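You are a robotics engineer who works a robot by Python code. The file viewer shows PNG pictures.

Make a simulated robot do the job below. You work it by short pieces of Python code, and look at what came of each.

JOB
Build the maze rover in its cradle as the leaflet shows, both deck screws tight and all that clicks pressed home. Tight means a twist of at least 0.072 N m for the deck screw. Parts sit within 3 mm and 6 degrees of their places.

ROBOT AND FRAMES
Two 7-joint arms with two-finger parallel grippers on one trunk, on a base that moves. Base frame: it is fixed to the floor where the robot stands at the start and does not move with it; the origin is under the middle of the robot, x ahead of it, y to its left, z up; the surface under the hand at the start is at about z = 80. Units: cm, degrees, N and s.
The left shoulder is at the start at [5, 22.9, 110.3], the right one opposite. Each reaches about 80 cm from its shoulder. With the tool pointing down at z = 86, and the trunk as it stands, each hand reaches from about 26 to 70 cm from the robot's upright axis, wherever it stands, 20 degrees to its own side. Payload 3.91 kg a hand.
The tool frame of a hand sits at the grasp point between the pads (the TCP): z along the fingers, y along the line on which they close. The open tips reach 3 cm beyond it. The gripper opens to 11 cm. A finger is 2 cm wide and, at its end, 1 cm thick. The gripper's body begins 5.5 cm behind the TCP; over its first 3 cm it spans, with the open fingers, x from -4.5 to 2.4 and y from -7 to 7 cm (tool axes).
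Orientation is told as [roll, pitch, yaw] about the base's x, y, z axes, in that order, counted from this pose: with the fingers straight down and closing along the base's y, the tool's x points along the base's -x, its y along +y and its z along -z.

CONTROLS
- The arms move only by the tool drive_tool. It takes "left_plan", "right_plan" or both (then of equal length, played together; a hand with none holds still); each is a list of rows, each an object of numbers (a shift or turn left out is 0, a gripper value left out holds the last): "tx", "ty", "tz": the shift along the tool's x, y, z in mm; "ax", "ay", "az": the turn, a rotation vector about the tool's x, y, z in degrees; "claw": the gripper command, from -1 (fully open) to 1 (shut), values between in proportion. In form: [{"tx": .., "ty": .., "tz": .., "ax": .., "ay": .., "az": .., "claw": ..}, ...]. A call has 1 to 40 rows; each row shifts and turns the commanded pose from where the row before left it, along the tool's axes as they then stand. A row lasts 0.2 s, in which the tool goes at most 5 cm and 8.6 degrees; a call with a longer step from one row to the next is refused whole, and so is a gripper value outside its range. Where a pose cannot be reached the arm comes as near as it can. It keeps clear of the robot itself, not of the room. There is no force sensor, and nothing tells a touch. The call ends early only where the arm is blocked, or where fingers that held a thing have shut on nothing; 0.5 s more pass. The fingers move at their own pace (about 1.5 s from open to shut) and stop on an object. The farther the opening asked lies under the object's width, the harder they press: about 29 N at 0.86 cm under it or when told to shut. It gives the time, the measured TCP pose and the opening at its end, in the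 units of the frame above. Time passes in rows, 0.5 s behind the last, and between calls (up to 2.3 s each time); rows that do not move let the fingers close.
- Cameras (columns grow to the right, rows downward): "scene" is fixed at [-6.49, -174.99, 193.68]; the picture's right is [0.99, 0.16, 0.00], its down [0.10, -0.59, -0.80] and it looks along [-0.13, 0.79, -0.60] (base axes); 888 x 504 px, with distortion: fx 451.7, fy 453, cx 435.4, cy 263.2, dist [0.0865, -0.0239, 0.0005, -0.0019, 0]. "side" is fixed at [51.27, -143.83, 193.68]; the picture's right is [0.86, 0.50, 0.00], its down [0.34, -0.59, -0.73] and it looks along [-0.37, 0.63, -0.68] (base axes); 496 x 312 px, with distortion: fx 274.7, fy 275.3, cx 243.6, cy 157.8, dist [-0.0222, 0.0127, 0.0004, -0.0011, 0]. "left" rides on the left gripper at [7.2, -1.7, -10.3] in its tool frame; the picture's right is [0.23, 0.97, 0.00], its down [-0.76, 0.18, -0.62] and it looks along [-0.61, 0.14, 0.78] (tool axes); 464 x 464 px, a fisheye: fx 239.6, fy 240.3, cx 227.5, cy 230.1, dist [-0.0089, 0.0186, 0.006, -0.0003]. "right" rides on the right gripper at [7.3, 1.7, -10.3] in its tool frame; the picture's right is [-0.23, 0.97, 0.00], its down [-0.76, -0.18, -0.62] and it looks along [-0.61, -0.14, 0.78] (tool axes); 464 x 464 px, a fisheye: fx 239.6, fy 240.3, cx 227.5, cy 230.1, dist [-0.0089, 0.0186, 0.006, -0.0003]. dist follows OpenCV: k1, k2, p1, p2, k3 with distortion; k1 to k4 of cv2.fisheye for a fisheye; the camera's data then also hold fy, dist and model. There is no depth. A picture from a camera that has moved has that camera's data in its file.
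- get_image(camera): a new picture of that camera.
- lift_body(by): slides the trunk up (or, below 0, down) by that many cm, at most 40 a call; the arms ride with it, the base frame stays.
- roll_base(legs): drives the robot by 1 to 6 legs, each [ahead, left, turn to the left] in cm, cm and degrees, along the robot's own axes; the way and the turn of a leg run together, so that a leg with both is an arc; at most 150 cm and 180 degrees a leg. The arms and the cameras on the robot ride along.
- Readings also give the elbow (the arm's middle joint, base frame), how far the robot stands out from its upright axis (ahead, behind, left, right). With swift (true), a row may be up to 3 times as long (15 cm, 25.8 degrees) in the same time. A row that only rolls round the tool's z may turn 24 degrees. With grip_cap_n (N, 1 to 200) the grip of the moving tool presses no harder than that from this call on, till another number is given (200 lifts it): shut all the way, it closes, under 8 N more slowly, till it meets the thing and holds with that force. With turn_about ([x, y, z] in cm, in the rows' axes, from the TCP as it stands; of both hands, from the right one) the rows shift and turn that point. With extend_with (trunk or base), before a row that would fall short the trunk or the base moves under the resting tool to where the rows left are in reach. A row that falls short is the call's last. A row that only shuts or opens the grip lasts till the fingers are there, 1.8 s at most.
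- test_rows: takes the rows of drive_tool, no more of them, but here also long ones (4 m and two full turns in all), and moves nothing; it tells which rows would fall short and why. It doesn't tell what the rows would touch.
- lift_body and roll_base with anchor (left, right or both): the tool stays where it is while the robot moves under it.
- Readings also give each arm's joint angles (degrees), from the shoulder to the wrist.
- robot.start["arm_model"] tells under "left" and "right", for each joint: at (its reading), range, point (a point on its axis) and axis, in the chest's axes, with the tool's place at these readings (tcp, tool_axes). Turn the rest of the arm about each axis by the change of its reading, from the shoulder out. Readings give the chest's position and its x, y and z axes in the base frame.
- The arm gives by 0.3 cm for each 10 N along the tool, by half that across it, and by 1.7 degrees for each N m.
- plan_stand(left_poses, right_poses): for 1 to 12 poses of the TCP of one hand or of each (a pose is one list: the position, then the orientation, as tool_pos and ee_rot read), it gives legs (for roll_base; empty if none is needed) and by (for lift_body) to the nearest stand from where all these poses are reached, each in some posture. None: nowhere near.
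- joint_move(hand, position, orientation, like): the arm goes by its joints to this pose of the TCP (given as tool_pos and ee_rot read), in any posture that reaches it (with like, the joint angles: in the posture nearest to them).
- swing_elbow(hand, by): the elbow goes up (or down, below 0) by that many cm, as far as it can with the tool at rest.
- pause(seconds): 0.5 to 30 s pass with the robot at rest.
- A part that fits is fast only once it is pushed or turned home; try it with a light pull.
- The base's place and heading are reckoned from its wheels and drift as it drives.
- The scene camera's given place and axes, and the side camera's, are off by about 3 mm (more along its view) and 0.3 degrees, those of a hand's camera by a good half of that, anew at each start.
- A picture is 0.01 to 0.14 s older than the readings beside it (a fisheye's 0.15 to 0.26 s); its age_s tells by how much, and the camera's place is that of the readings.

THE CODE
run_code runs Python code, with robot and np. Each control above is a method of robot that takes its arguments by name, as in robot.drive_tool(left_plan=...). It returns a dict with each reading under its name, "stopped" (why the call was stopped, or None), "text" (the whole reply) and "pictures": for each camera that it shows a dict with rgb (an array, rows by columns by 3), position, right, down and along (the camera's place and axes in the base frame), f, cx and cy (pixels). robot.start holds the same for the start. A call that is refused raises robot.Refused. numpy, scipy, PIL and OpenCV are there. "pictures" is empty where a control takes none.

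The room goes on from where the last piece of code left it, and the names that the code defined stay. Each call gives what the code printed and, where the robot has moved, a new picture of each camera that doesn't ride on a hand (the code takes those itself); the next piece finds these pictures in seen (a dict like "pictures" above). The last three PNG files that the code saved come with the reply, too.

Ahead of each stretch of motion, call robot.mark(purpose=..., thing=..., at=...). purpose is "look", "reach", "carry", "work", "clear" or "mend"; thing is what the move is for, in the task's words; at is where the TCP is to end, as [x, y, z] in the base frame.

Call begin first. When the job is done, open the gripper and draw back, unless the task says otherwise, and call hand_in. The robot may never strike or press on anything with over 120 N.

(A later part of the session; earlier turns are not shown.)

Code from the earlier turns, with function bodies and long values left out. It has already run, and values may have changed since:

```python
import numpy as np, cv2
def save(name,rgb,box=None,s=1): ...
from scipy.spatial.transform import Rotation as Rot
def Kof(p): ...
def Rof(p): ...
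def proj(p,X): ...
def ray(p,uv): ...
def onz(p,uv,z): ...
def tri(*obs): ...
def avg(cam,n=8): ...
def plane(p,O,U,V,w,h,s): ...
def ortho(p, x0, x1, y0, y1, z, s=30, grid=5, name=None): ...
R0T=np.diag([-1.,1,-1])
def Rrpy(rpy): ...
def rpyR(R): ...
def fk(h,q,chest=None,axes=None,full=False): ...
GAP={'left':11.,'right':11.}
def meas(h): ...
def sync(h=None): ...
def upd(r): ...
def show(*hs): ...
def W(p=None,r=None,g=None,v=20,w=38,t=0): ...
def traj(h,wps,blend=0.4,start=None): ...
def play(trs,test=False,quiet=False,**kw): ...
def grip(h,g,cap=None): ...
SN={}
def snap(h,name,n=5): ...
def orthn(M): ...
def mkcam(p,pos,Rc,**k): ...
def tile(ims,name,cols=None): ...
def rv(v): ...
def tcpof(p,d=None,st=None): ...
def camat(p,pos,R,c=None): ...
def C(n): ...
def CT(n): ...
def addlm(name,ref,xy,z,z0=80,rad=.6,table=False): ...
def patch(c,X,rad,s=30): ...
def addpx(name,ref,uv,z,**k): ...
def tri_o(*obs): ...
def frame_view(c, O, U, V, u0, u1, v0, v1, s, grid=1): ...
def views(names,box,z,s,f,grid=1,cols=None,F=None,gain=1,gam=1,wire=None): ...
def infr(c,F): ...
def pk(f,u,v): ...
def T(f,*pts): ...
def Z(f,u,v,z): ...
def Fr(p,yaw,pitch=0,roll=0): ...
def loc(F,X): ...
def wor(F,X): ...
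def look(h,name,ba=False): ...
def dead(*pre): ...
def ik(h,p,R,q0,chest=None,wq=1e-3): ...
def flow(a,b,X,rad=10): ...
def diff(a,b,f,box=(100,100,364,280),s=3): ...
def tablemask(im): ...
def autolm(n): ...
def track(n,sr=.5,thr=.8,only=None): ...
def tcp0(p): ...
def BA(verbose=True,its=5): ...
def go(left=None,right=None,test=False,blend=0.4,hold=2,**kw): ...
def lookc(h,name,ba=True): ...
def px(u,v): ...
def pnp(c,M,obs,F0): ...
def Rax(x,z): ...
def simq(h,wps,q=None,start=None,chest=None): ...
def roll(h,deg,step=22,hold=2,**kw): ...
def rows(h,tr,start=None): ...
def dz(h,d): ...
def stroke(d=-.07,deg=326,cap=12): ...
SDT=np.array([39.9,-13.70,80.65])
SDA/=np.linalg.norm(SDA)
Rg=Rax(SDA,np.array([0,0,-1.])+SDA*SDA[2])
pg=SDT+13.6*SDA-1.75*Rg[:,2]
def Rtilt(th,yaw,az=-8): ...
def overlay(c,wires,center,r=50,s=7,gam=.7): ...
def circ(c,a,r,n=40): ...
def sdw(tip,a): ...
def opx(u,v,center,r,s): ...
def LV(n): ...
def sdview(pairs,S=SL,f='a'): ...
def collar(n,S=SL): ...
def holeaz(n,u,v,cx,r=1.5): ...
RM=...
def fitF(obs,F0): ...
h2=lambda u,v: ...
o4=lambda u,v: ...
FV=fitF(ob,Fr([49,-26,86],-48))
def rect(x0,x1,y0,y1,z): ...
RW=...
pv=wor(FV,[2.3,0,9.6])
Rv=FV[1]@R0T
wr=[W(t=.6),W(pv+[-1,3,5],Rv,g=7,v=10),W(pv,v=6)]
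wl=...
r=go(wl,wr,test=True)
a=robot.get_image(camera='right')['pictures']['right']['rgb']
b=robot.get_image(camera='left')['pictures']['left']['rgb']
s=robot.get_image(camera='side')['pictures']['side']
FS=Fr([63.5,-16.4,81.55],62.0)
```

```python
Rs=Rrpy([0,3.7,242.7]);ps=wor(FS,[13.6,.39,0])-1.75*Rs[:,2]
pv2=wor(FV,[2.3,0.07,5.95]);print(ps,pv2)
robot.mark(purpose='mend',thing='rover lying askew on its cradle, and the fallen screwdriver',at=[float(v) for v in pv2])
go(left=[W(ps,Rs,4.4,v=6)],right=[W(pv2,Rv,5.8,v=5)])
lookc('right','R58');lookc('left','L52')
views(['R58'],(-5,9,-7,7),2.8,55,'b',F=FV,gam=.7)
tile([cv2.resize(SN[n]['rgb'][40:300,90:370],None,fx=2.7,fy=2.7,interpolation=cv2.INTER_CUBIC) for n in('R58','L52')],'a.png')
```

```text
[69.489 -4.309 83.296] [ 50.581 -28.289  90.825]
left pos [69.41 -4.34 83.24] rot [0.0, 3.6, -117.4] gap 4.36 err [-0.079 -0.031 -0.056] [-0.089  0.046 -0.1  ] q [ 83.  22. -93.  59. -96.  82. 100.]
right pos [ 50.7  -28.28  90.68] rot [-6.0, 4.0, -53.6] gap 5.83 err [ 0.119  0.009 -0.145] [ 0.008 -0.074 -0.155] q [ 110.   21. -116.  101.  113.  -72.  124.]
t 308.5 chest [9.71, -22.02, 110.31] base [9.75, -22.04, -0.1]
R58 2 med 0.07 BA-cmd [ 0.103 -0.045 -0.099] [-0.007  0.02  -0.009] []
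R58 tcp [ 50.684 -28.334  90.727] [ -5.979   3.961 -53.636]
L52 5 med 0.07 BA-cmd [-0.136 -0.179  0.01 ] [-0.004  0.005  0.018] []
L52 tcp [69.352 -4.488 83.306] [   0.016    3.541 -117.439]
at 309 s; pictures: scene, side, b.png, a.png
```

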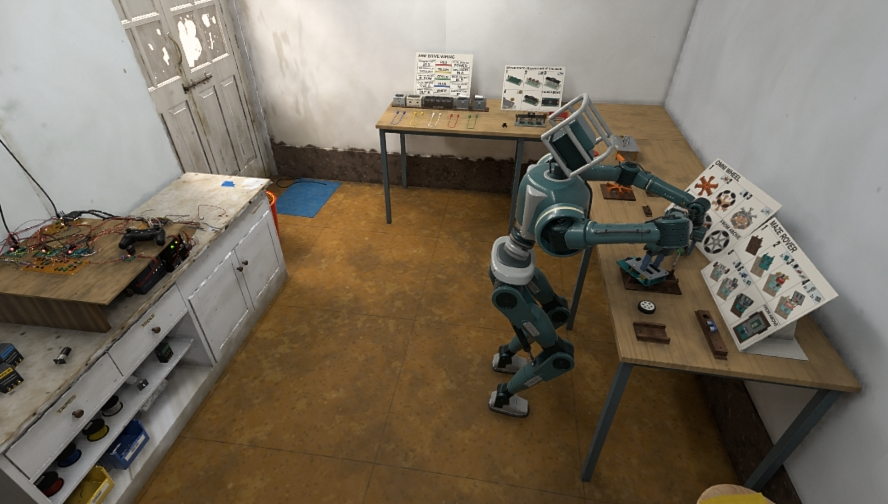

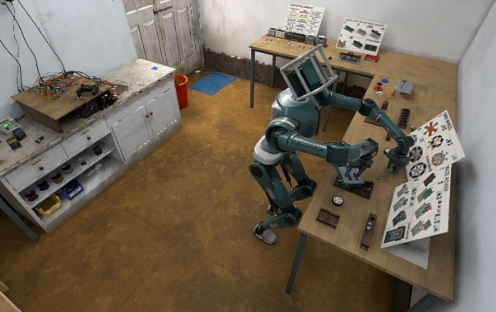

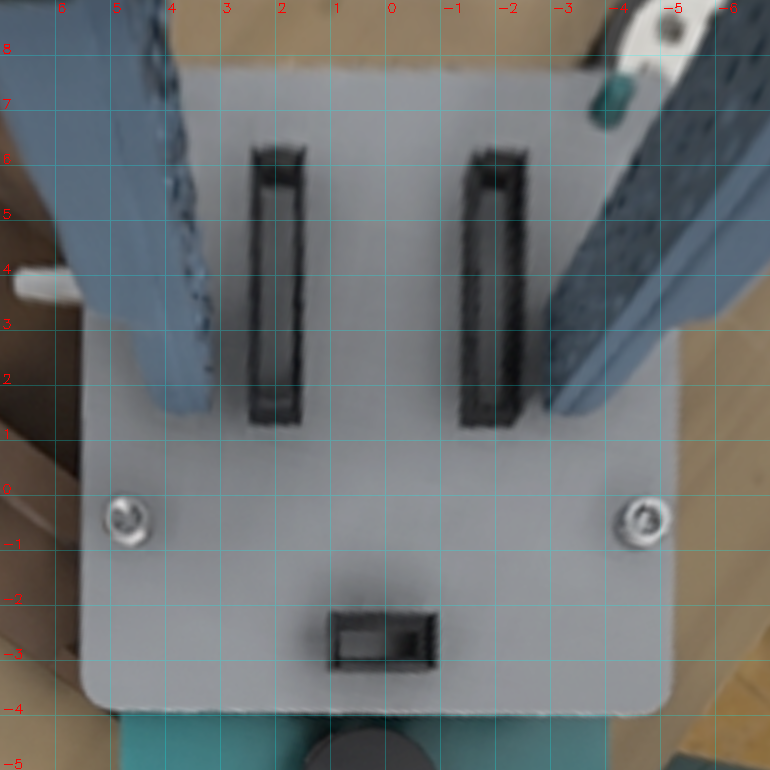

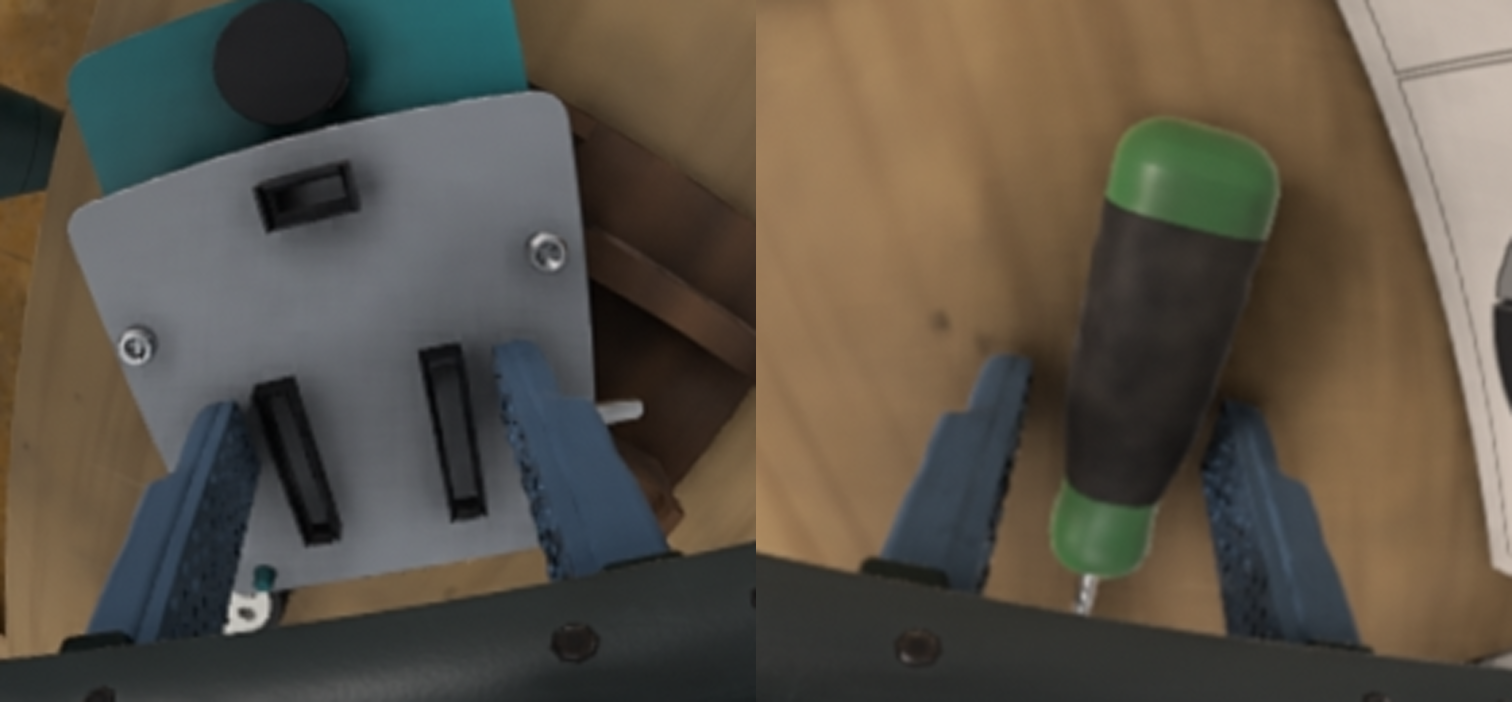

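```python
r=robot.drive_tool(left_plan=[{'claw':1}],right_plan=[{'claw':1}],grip_cap_n=200);upd(r);GAP['left']=0;GAP['right']=0;show()
lookc('right','R59',False);lookc('left','L53',False)
def FT(n,off=[2.3,0,5.9]):
    p,R=tcpof(n);Rf=R@R0T.T;return (p-Rf@np.array(off),Rf)
views(['R59'],(-8,9,-8,8),2.8,50,'b',F=FT('R59'),gam=.7,wire=RW)
tile([cv2.resize(SN[n]['rgb'][40:300,90:370],None,fx=2.7,fy=2.7,interpolation=cv2.INTER_CUBIC) for n in('R59','L53')],'a.png')
print(RM)
```

```text
left pos [69.39 -4.35 83.25] rot [0.0, 3.6, -117.4] gap 2.73 err [-0.099 -0.041 -0.046] [-0.089  0.046 -0.1  ] q [ 83.  22. -93.  59. -96.  82. 100.]
right pos [ 50.66 -28.3   90.69] rot [-6.2, 3.9, -53.5] gap 4.65 err [ 0.079 -0.011 -0.135] [-0.191  0.027 -0.041] q [ 110.   21. -116.  101.  113.  -72.  124.]
t 309.8 chest [9.69, -22.04, 110.32] base [9.75, -22.04, -0.1]
R59 tcp [ 50.709 -28.36   90.686] [ -6.121   3.897 -53.498]
L53 tcp [69.365 -4.384 83.256] [   0.021    3.562 -117.459]
{'cas': (-5.68, 0, 0.88), 'sL': (-0.555, 4.61, 3.05), 'sR': (-0.555, -4.61, 3.05), 'pL': (6.93, 4, 3.08), 'pR': (6.93, -4, 3.08), 'sock': (-2.72, 0, 3.5)}
at 310 s; pictures: scene, side, b.png, a.png
```

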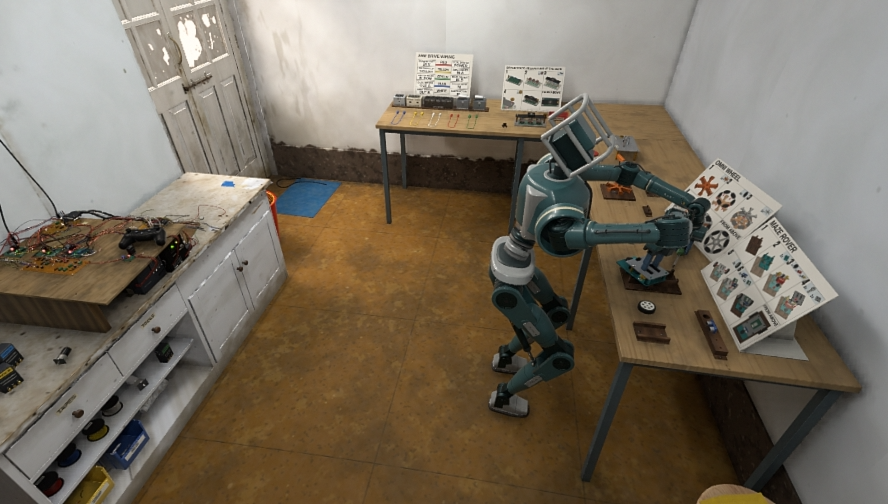

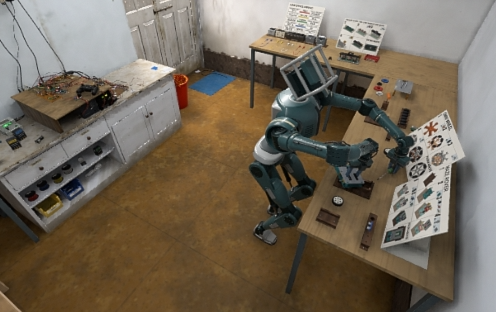

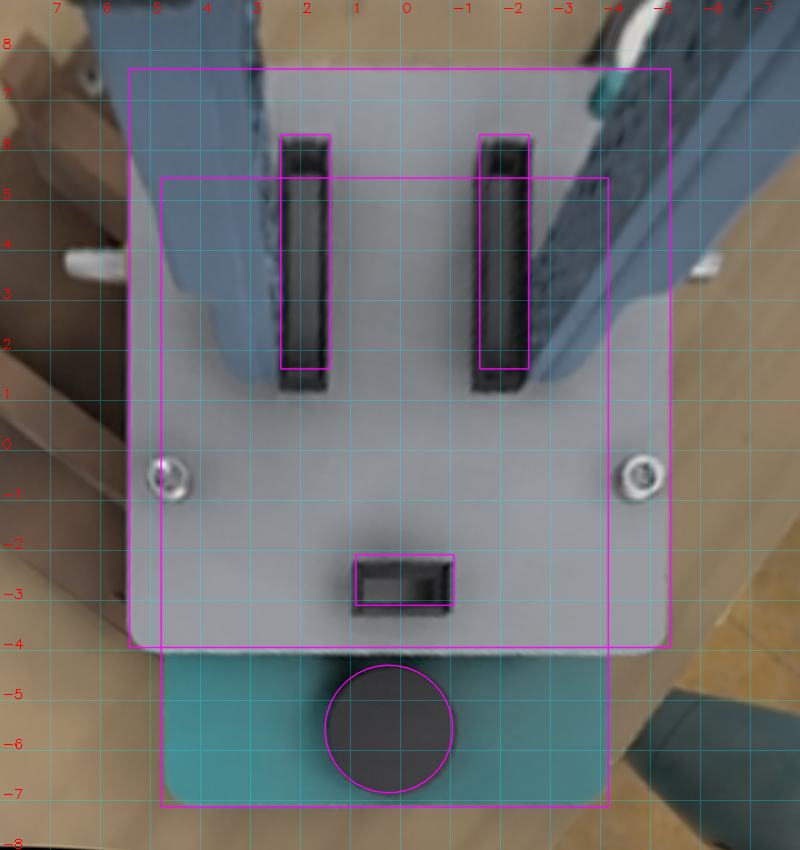

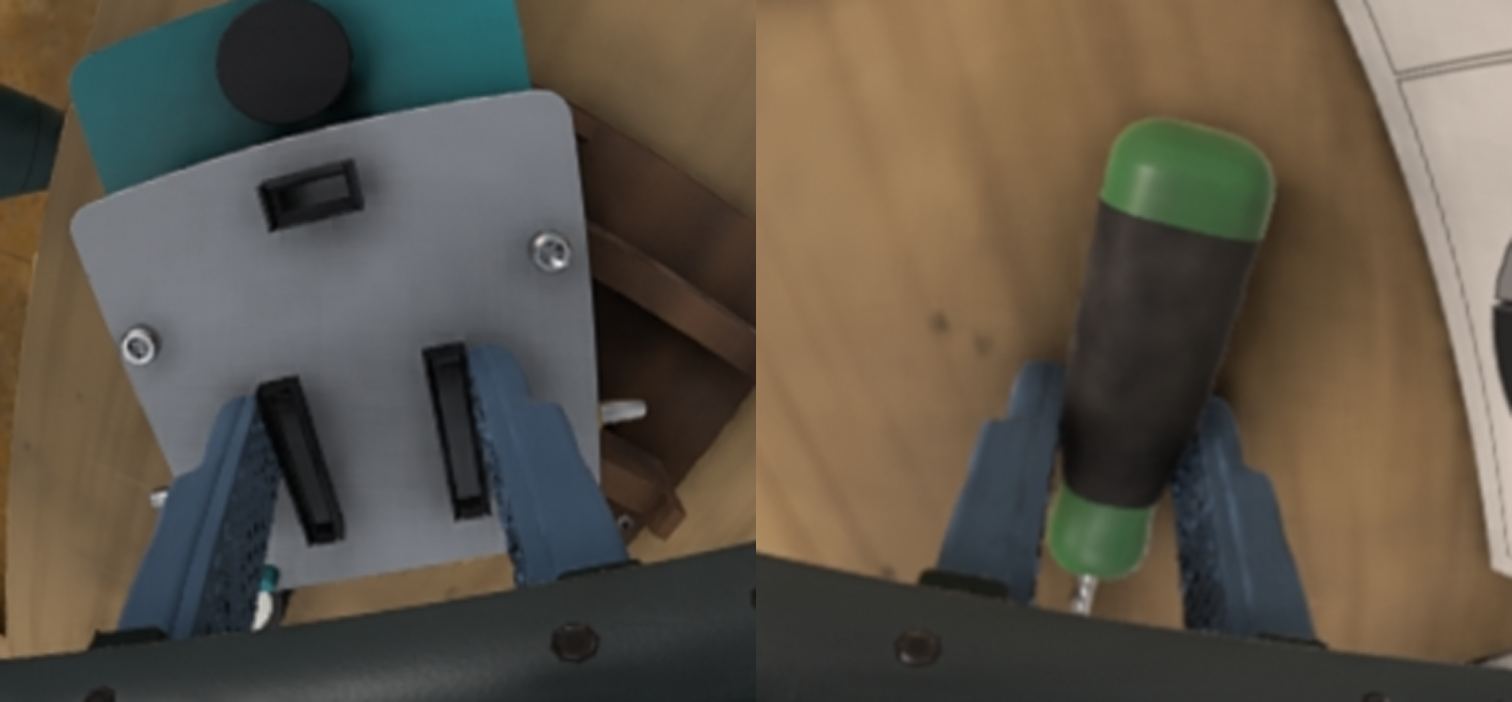

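```python
robot.mark(purpose='mend',thing='rover back into its cradle',at=[55.3,-26.22,89.75])
go(right=[W(pv2+[0,0,3.5],None,None,v=5)])
lookc('right','R60',False)
views(['R60'],(-8,9,-8,8),2.8,50,'b',F=FT('R60',[2.38,-.03,5.9]),gam=.7,wire=RW)
diff('R59','R60','a',(90,30,370,280),2.6)
s=avg('scene');save('c.png',s['rgb'],(590,220,720,320),8)
```

```text
right pos [ 50.58 -28.45  94.25] rot [-5.9, 4.0, -53.6] gap 4.65 err [-0.001 -0.161 -0.075] [ 0.068 -0.154 -0.162] q [ 113.   22. -113.  101.  116.  -76.  123.]
t 311.4 chest [9.73, -22.02, 110.31] base [9.75, -22.04, -0.1]
R60 tcp [ 50.651 -28.515  94.244] [ -5.904   4.01  -53.528]
at 311 s; pictures: scene, side, b.png, a.png, c.png
```

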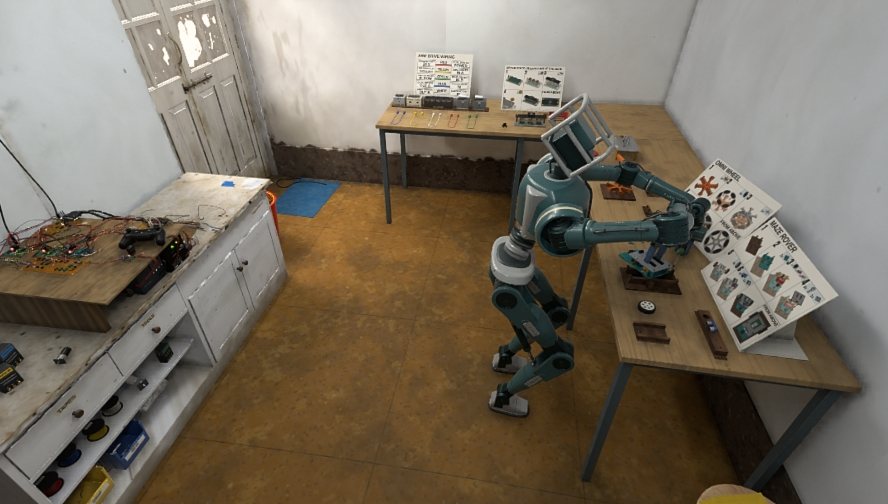

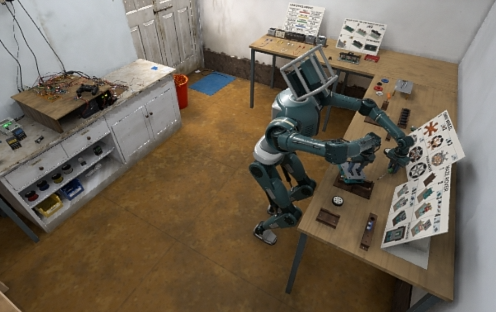

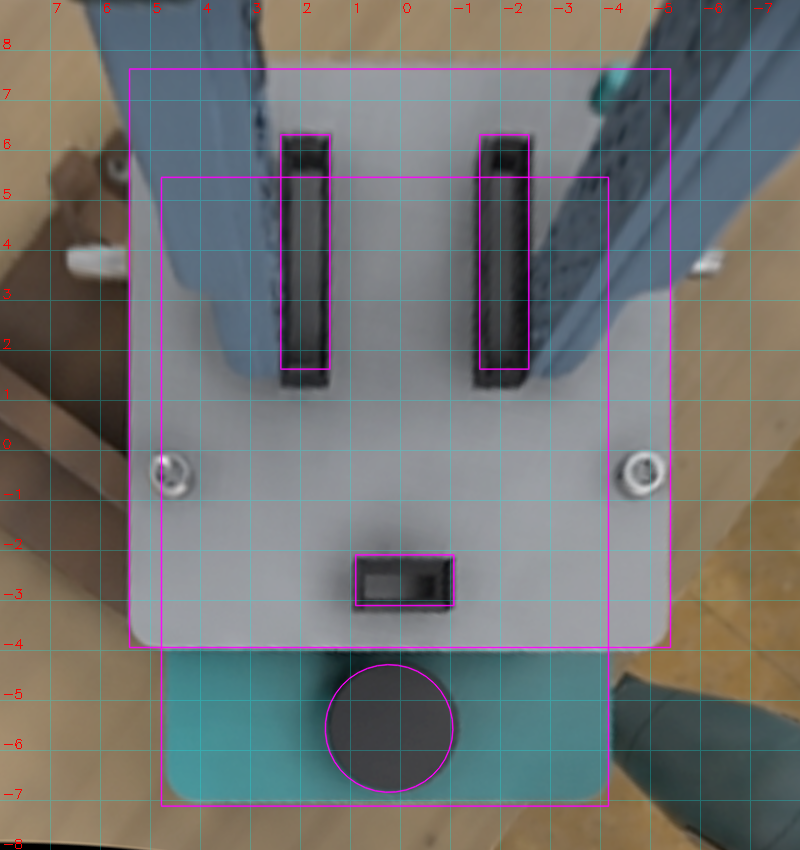

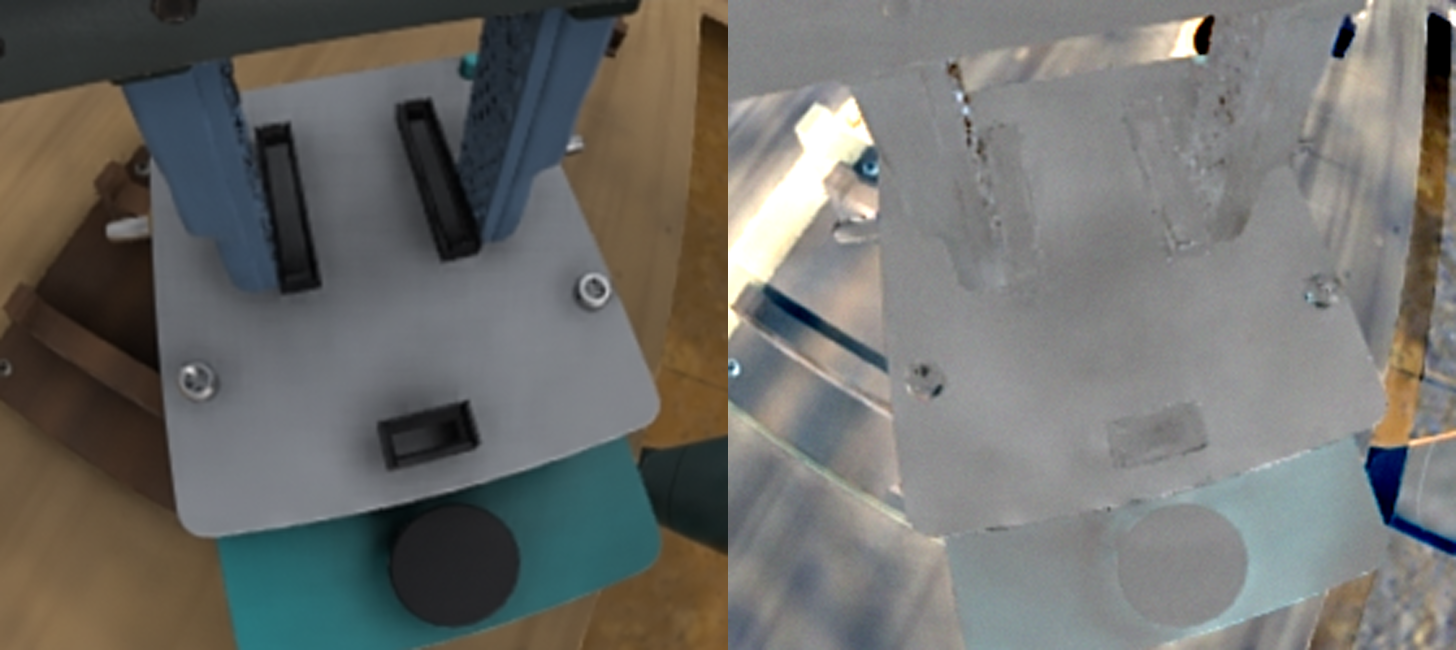

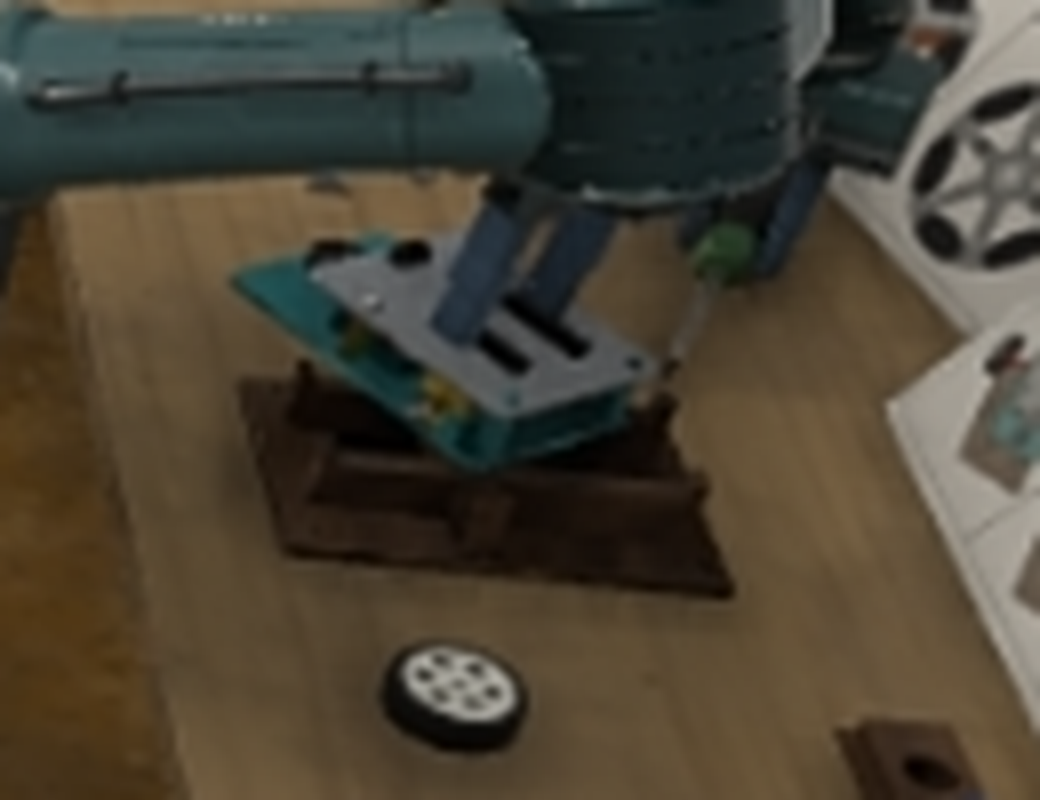

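```python
go(right=[W([55.3,-26.22,94.0],[0,0,0],None,v=8,w=28),W([55.3,-26.22,91.1],None,None,v=5)])
lookc('right','R61')
F61=FT('R61',[2.37,0,5.9]);print(F61[0],Rot.from_matrix(F61[1]).as_euler('xyz',degrees=True))
views(['R61'],(42,64,-35,-17.5),84.26,45,'b',gam=.6,wire=[wor(F61,np.array(w)) for w in RW])
diff('R60','R61','a',(70,10,390,280),2.4)
s=avg('scene');save('c.png',s['rgb'],(590,220,720,320),8)
```

```text
right pos [ 55.47 -26.16  91.07] rot [0.1, 0.2, 0.0] gap 4.65 err [ 0.17  0.06 -0.03] [ 0.1  0.2 -0. ] q [ 106.   19. -110.   94.  104.  -74.   70.]
t 314.9 chest [9.87, -21.91, 110.26] base [9.75, -22.04, -0.1]
R61 8 med 0.19 BA-cmd [ 0.15  -0.08  -0.045] [-0.001  0.001 -0.084] []
R61 tcp [ 55.45  -26.3    91.055] [0.07  0.224 0.009]
[ 53.057 -26.293  85.164] [0.07  0.224 0.009]
at 315 s; pictures: scene, side, b.png, a.png, c.png
```

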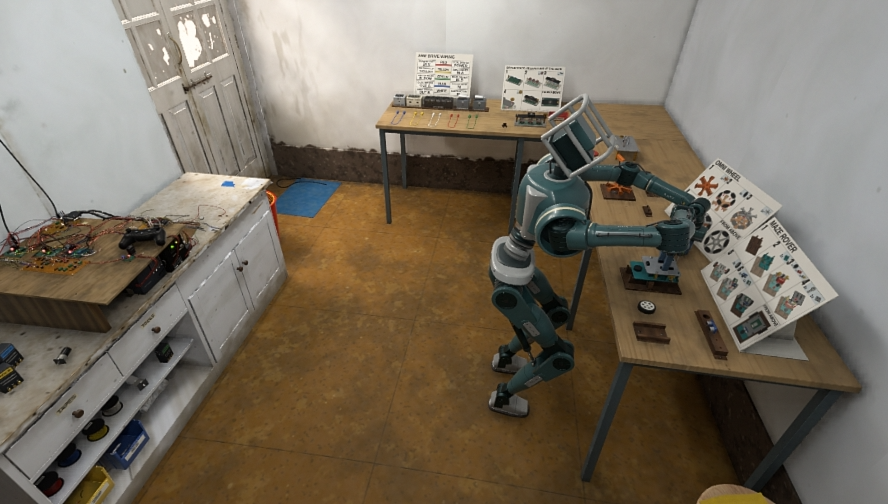

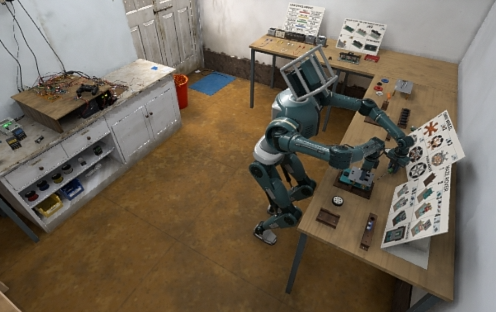

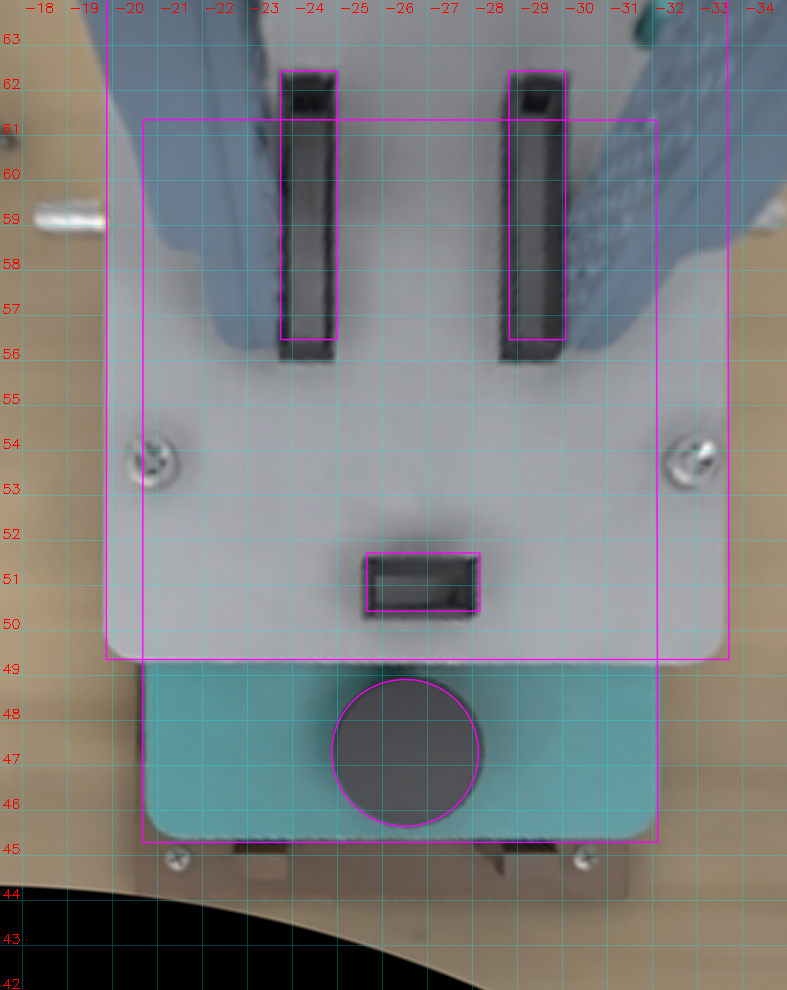

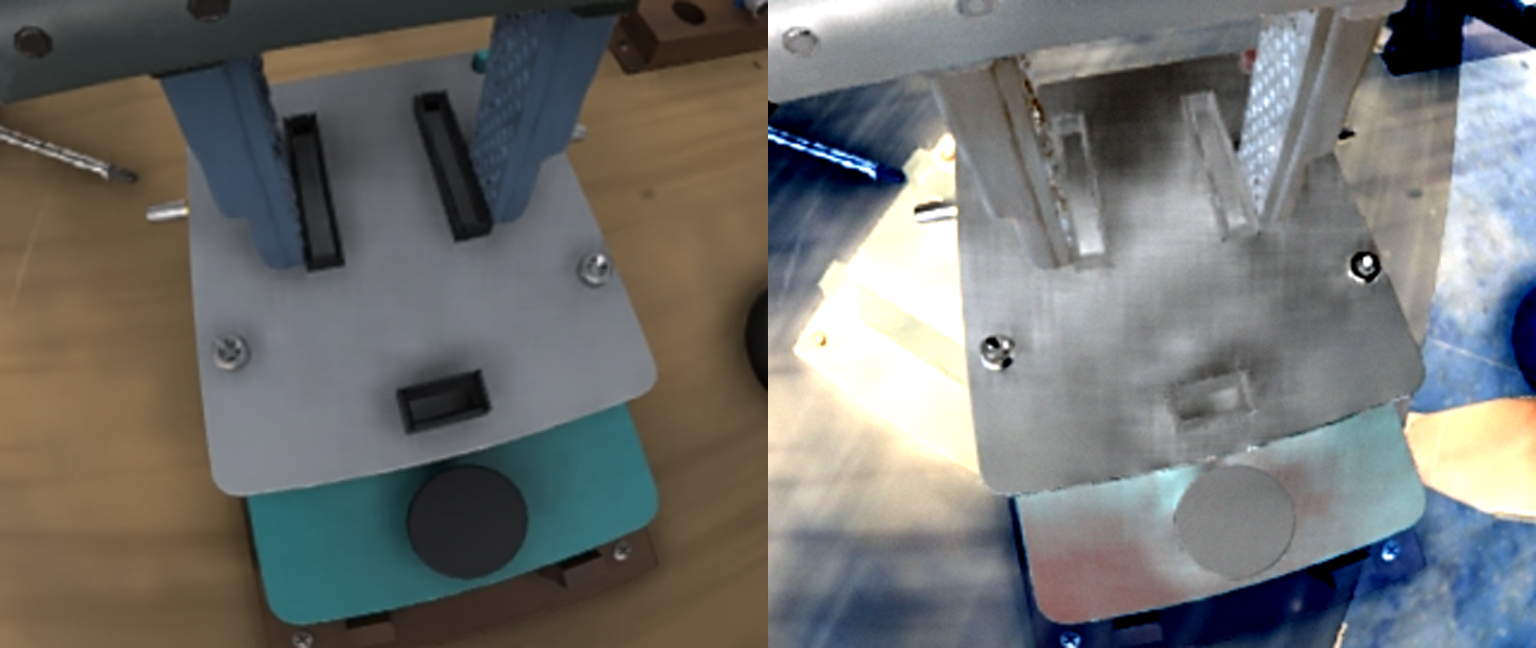

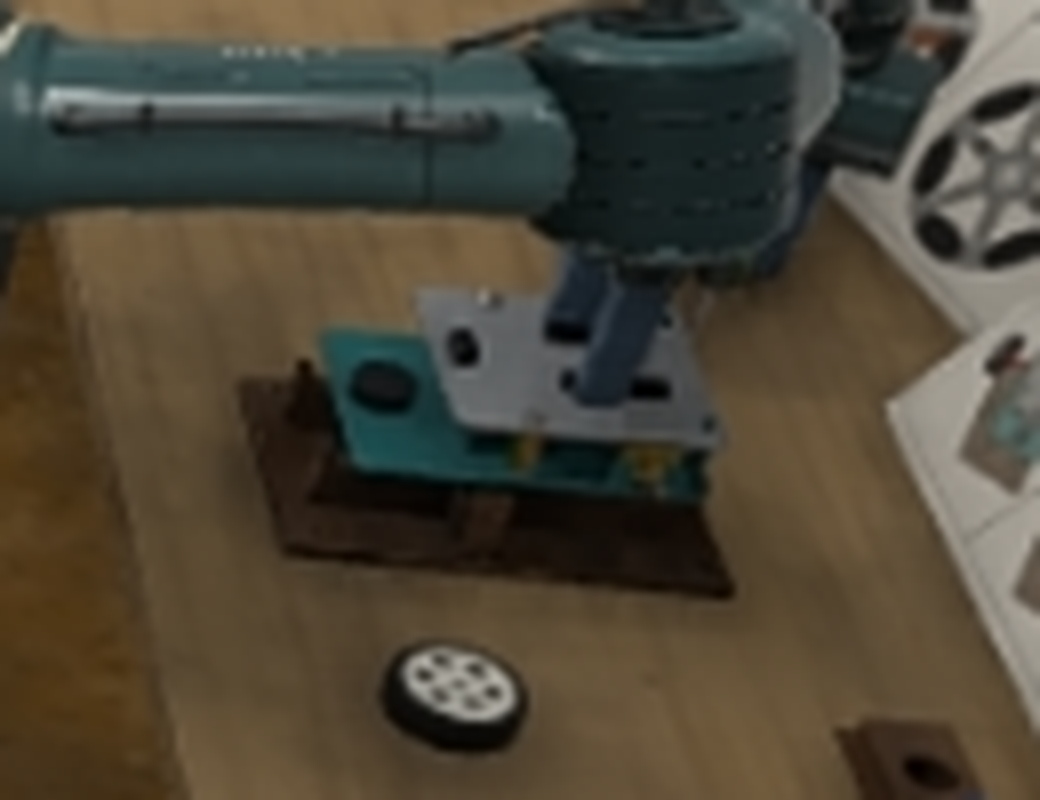

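```python
go(right=[W([55.17,-26.15,90.8],None,None,v=2),W([55.17,-26.15,89.75],None,None,v=2)])
lookc('right','R62')
F62=FT('R62',[2.37,0,5.9]);print(F62[0],Rot.from_matrix(F62[1]).as_euler('xyz',degrees=True))
views(['R62'],(42,64,-35,-17.5),84.26,45,'b',gam=.6,wire=[wor(F62,np.array(w)) for w in RW])
diff('R61','R62','a',(70,10,390,280),2.4)
s=avg('scene');save('c.png',s['rgb'],(590,220,720,320),8)
```

```text
right pos [ 55.37 -26.21  89.75] rot [0.1, 0.2, 0.0] gap 4.65 err [ 0.2  -0.06  0.  ] [ 0.1  0.2 -0. ] q [ 104.   18. -111.   94.  103.  -73.   71.]
t 316.6 chest [9.87, -21.91, 110.26] base [9.75, -22.04, -0.1]
R62 7 med 0.10 BA-cmd [ 0.127 -0.077  0.028] [ 0.005  0.039 -0.049] []
R62 tcp [ 55.297 -26.227  89.778] [ 0.07   0.207 -0.018]
[ 52.906 -26.219  83.887] [ 0.07   0.207 -0.018]
at 317 s; pictures: scene, side, b.png, a.png, c.png
```

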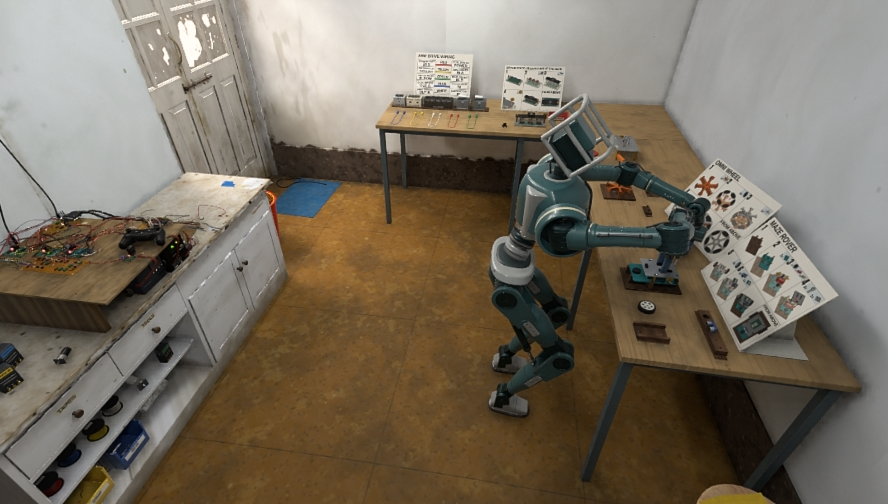

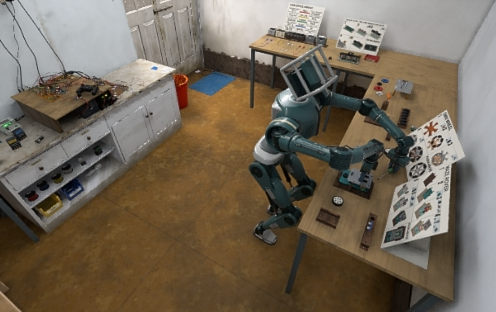

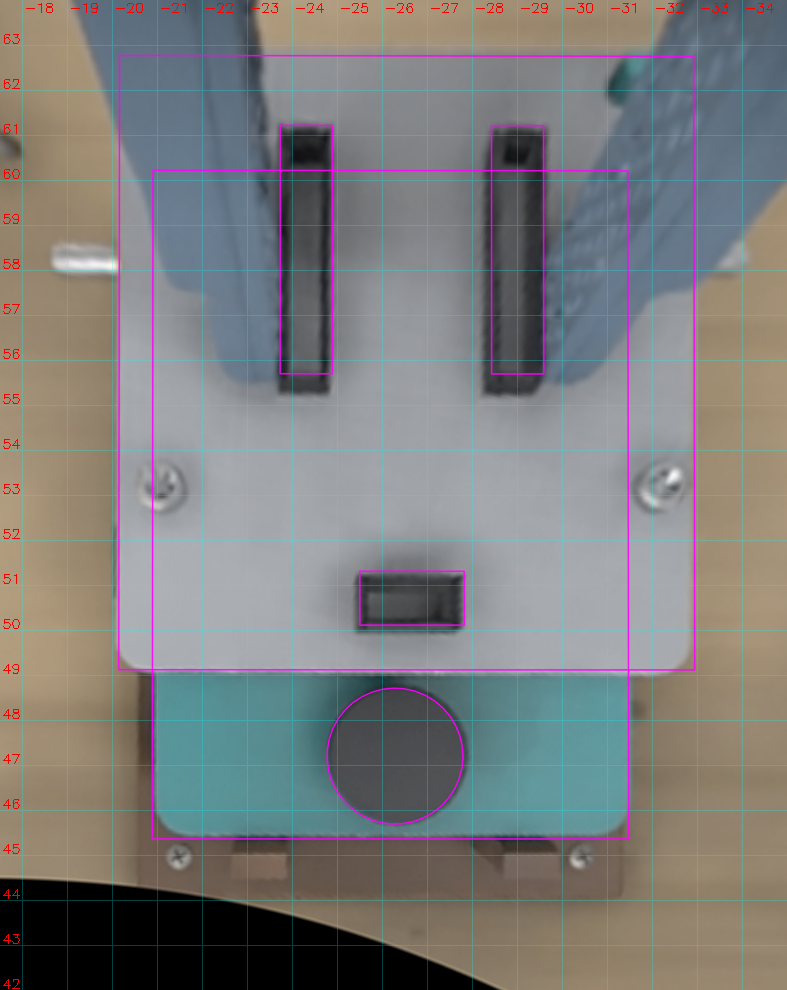

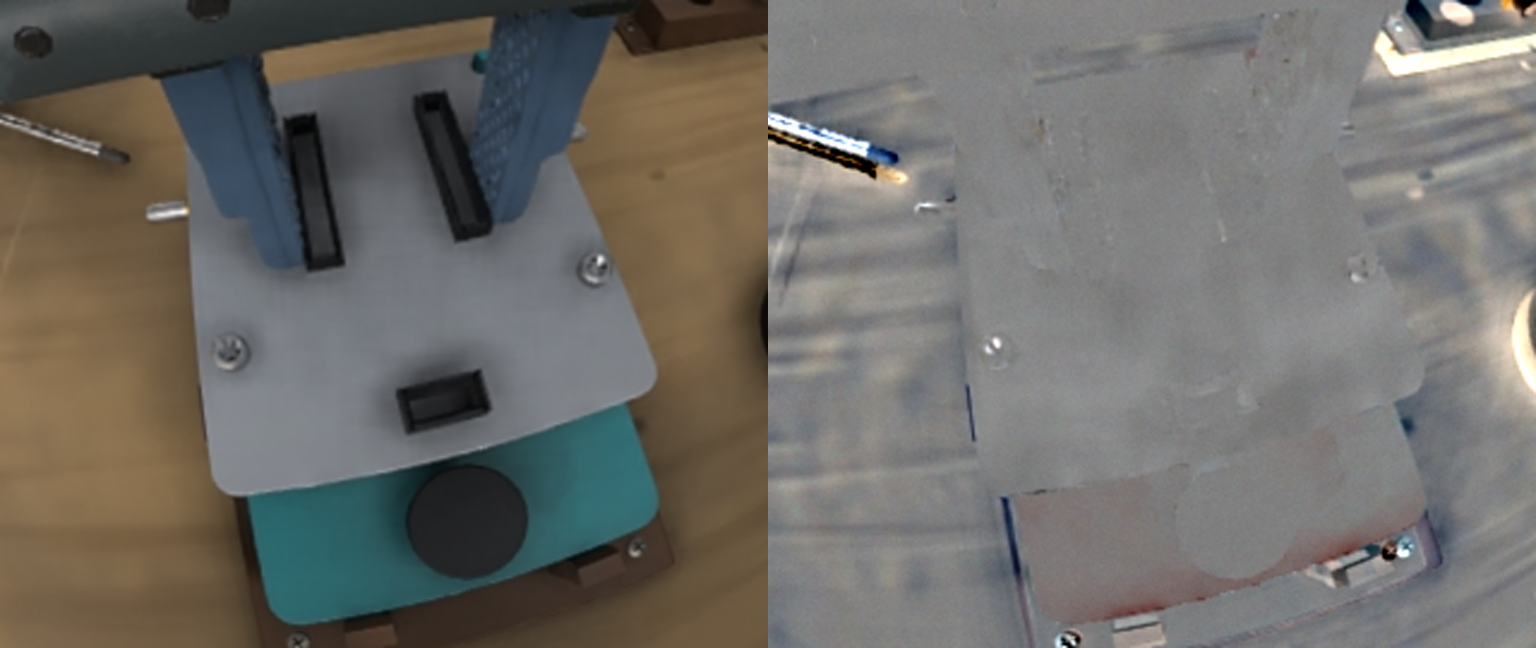

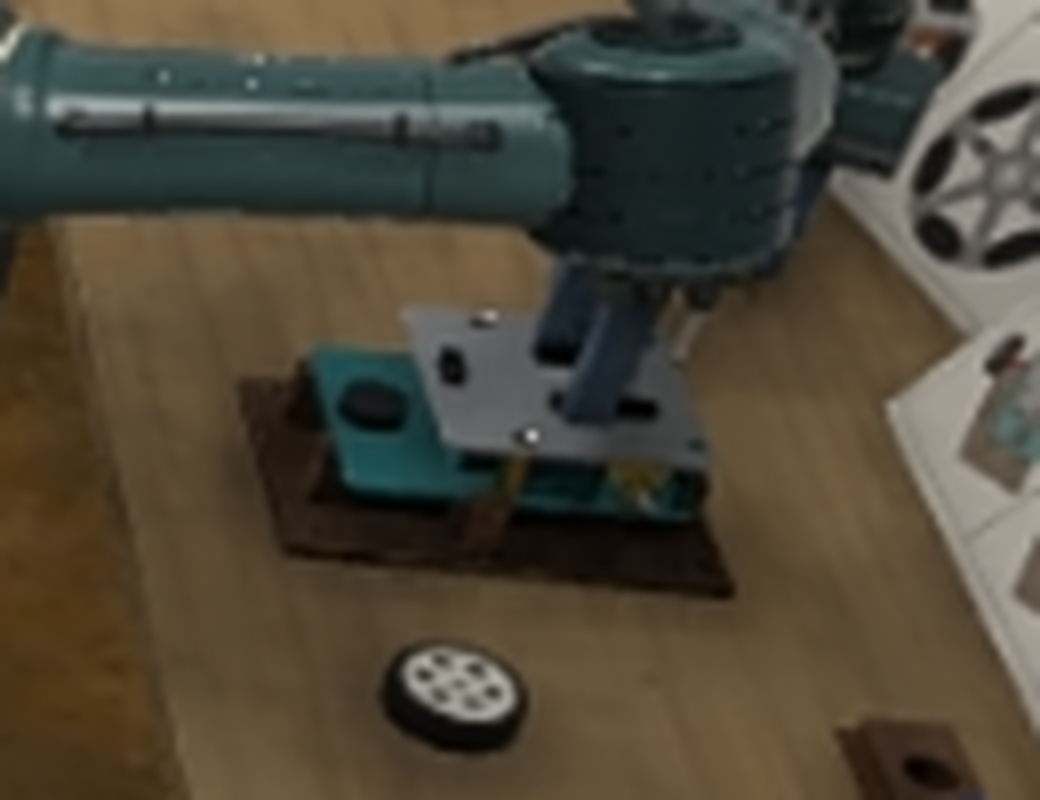

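```python
def best(X,k=6,h=None):
    o=[]
    for n,p in SN.items():
        if 'h' not in p or (h and p['h']!=h): continue
        try: c=C(n)
        except Exception: continue
        uv=proj(c,np.array(X,float));d=np.linalg.norm(c['position']-X)
        if (np.array(X)-c['position'])@c['along']>0 and np.linalg.norm(uv-[228,230])<235 and 15<uv[1]<255 and 15<uv[0]<450: o.append((round(d,1),n,np.round(uv)))
    return sorted(o,key=lambda t:t[0])[:k]
print(best([48.65,-42.75,81.75],10));print(best([65.07,11.28,81.75],10));print(best([76,-24,87],14))
print([n for n in SN if 'h' not in SN[n]])
```

```text
[(np.float64(15.2), 'R13', array([366., 137.])), (np.float64(17.0), 'R11', array([351., 193.])), (np.float64(19.0), 'R19', array([397., 163.])), (np.float64(19.6), 'R10', array([335., 171.])), (np.float64(21.4), 'R18', array([375., 135.])), (np.float64(25.4), 'R7', array([ 66., 231.])), (np.float64(25.4), 'R8', array([ 66., 231.])), (np.float64(25.5), 'R9', array([ 67., 230.])), (np.float64(25.8), 'R22', array([ 41., 148.])), (np.float64(25.8), 'R23', array([ 42., 147.]))]
[(np.float64(33.3), 'L2', array([157., 232.])), (np.float64(51.9), 'R50', array([371., 232.])), (np.float64(52.7), 'R49', array([101., 244.])), (np.float64(56.6), 'R54', array([441., 185.])), (np.float64(56.9), 'L1', array([332., 241.])), (np.float64(58.2), 'R0', array([429., 222.])), (np.float64(58.4), 'R52', array([ 49., 230.])), (np.float64(59.1), 'R51', array([ 52., 227.]))]
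[(np.float64(25.2), 'L17', array([416., 242.])), (np.float64(31.6), 'R4', array([433., 215.])), (np.float64(32.0), 'R57', array([446., 245.])), (np.float64(32.3), 'R60', array([449., 246.])), (np.float64(33.1), 'R3', array([418., 217.])), (np.float64(36.2), 'R2', array([334.,  70.])), (np.float64(40.8), 'R46', array([ 18., 167.])), (np.float64(45.5), 'R45', array([ 45., 149.])), (np.float64(45.8), 'R44', array([103., 245.])), (np.float64(46.2), 'R55', array([353., 242.])), (np.float64(46.2), 'R56', array([353., 242.])), (np.float64(48.6), 'R1', array([392., 254.]))]
[]
at 317 s; pictures: none, as the robot has not moved
```

```python
views(['R13','R11','R19'],(44.6,52.6,-46.75,-38.75),81.75,62,'a',gam=.7)
def vcam(n,X,fov,px=700,up=(0,0,1),gam=.8):
    c=C(n) if isinstance(n,str) else n;a=np.array(X,float)-c['position'];d=np.linalg.norm(a);a/=d;r=np.cross(a,up);r/=np.linalg.norm(r);dn=np.cross(a,r)
    g=(np.arange(px)-px/2+.5)/px*fov;P=np.array(X)+g[None,:,None]*r+g[:,None,None]*dn
    uv=proj(c,P.reshape(-1,3)).reshape(px,px,2).astype(np.float32)
    return (255*(cv2.remap(c['rgb'],uv[...,0],uv[...,1],cv2.INTER_CUBIC)/255.)**gam).astype(np.uint8)
tile([vcam(n,[76,-28,87],26,740) for n in ('L17','R4','R2','R3')],'b.png',2)
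```

```text
at 317 s; pictures: a.png, b.png
```

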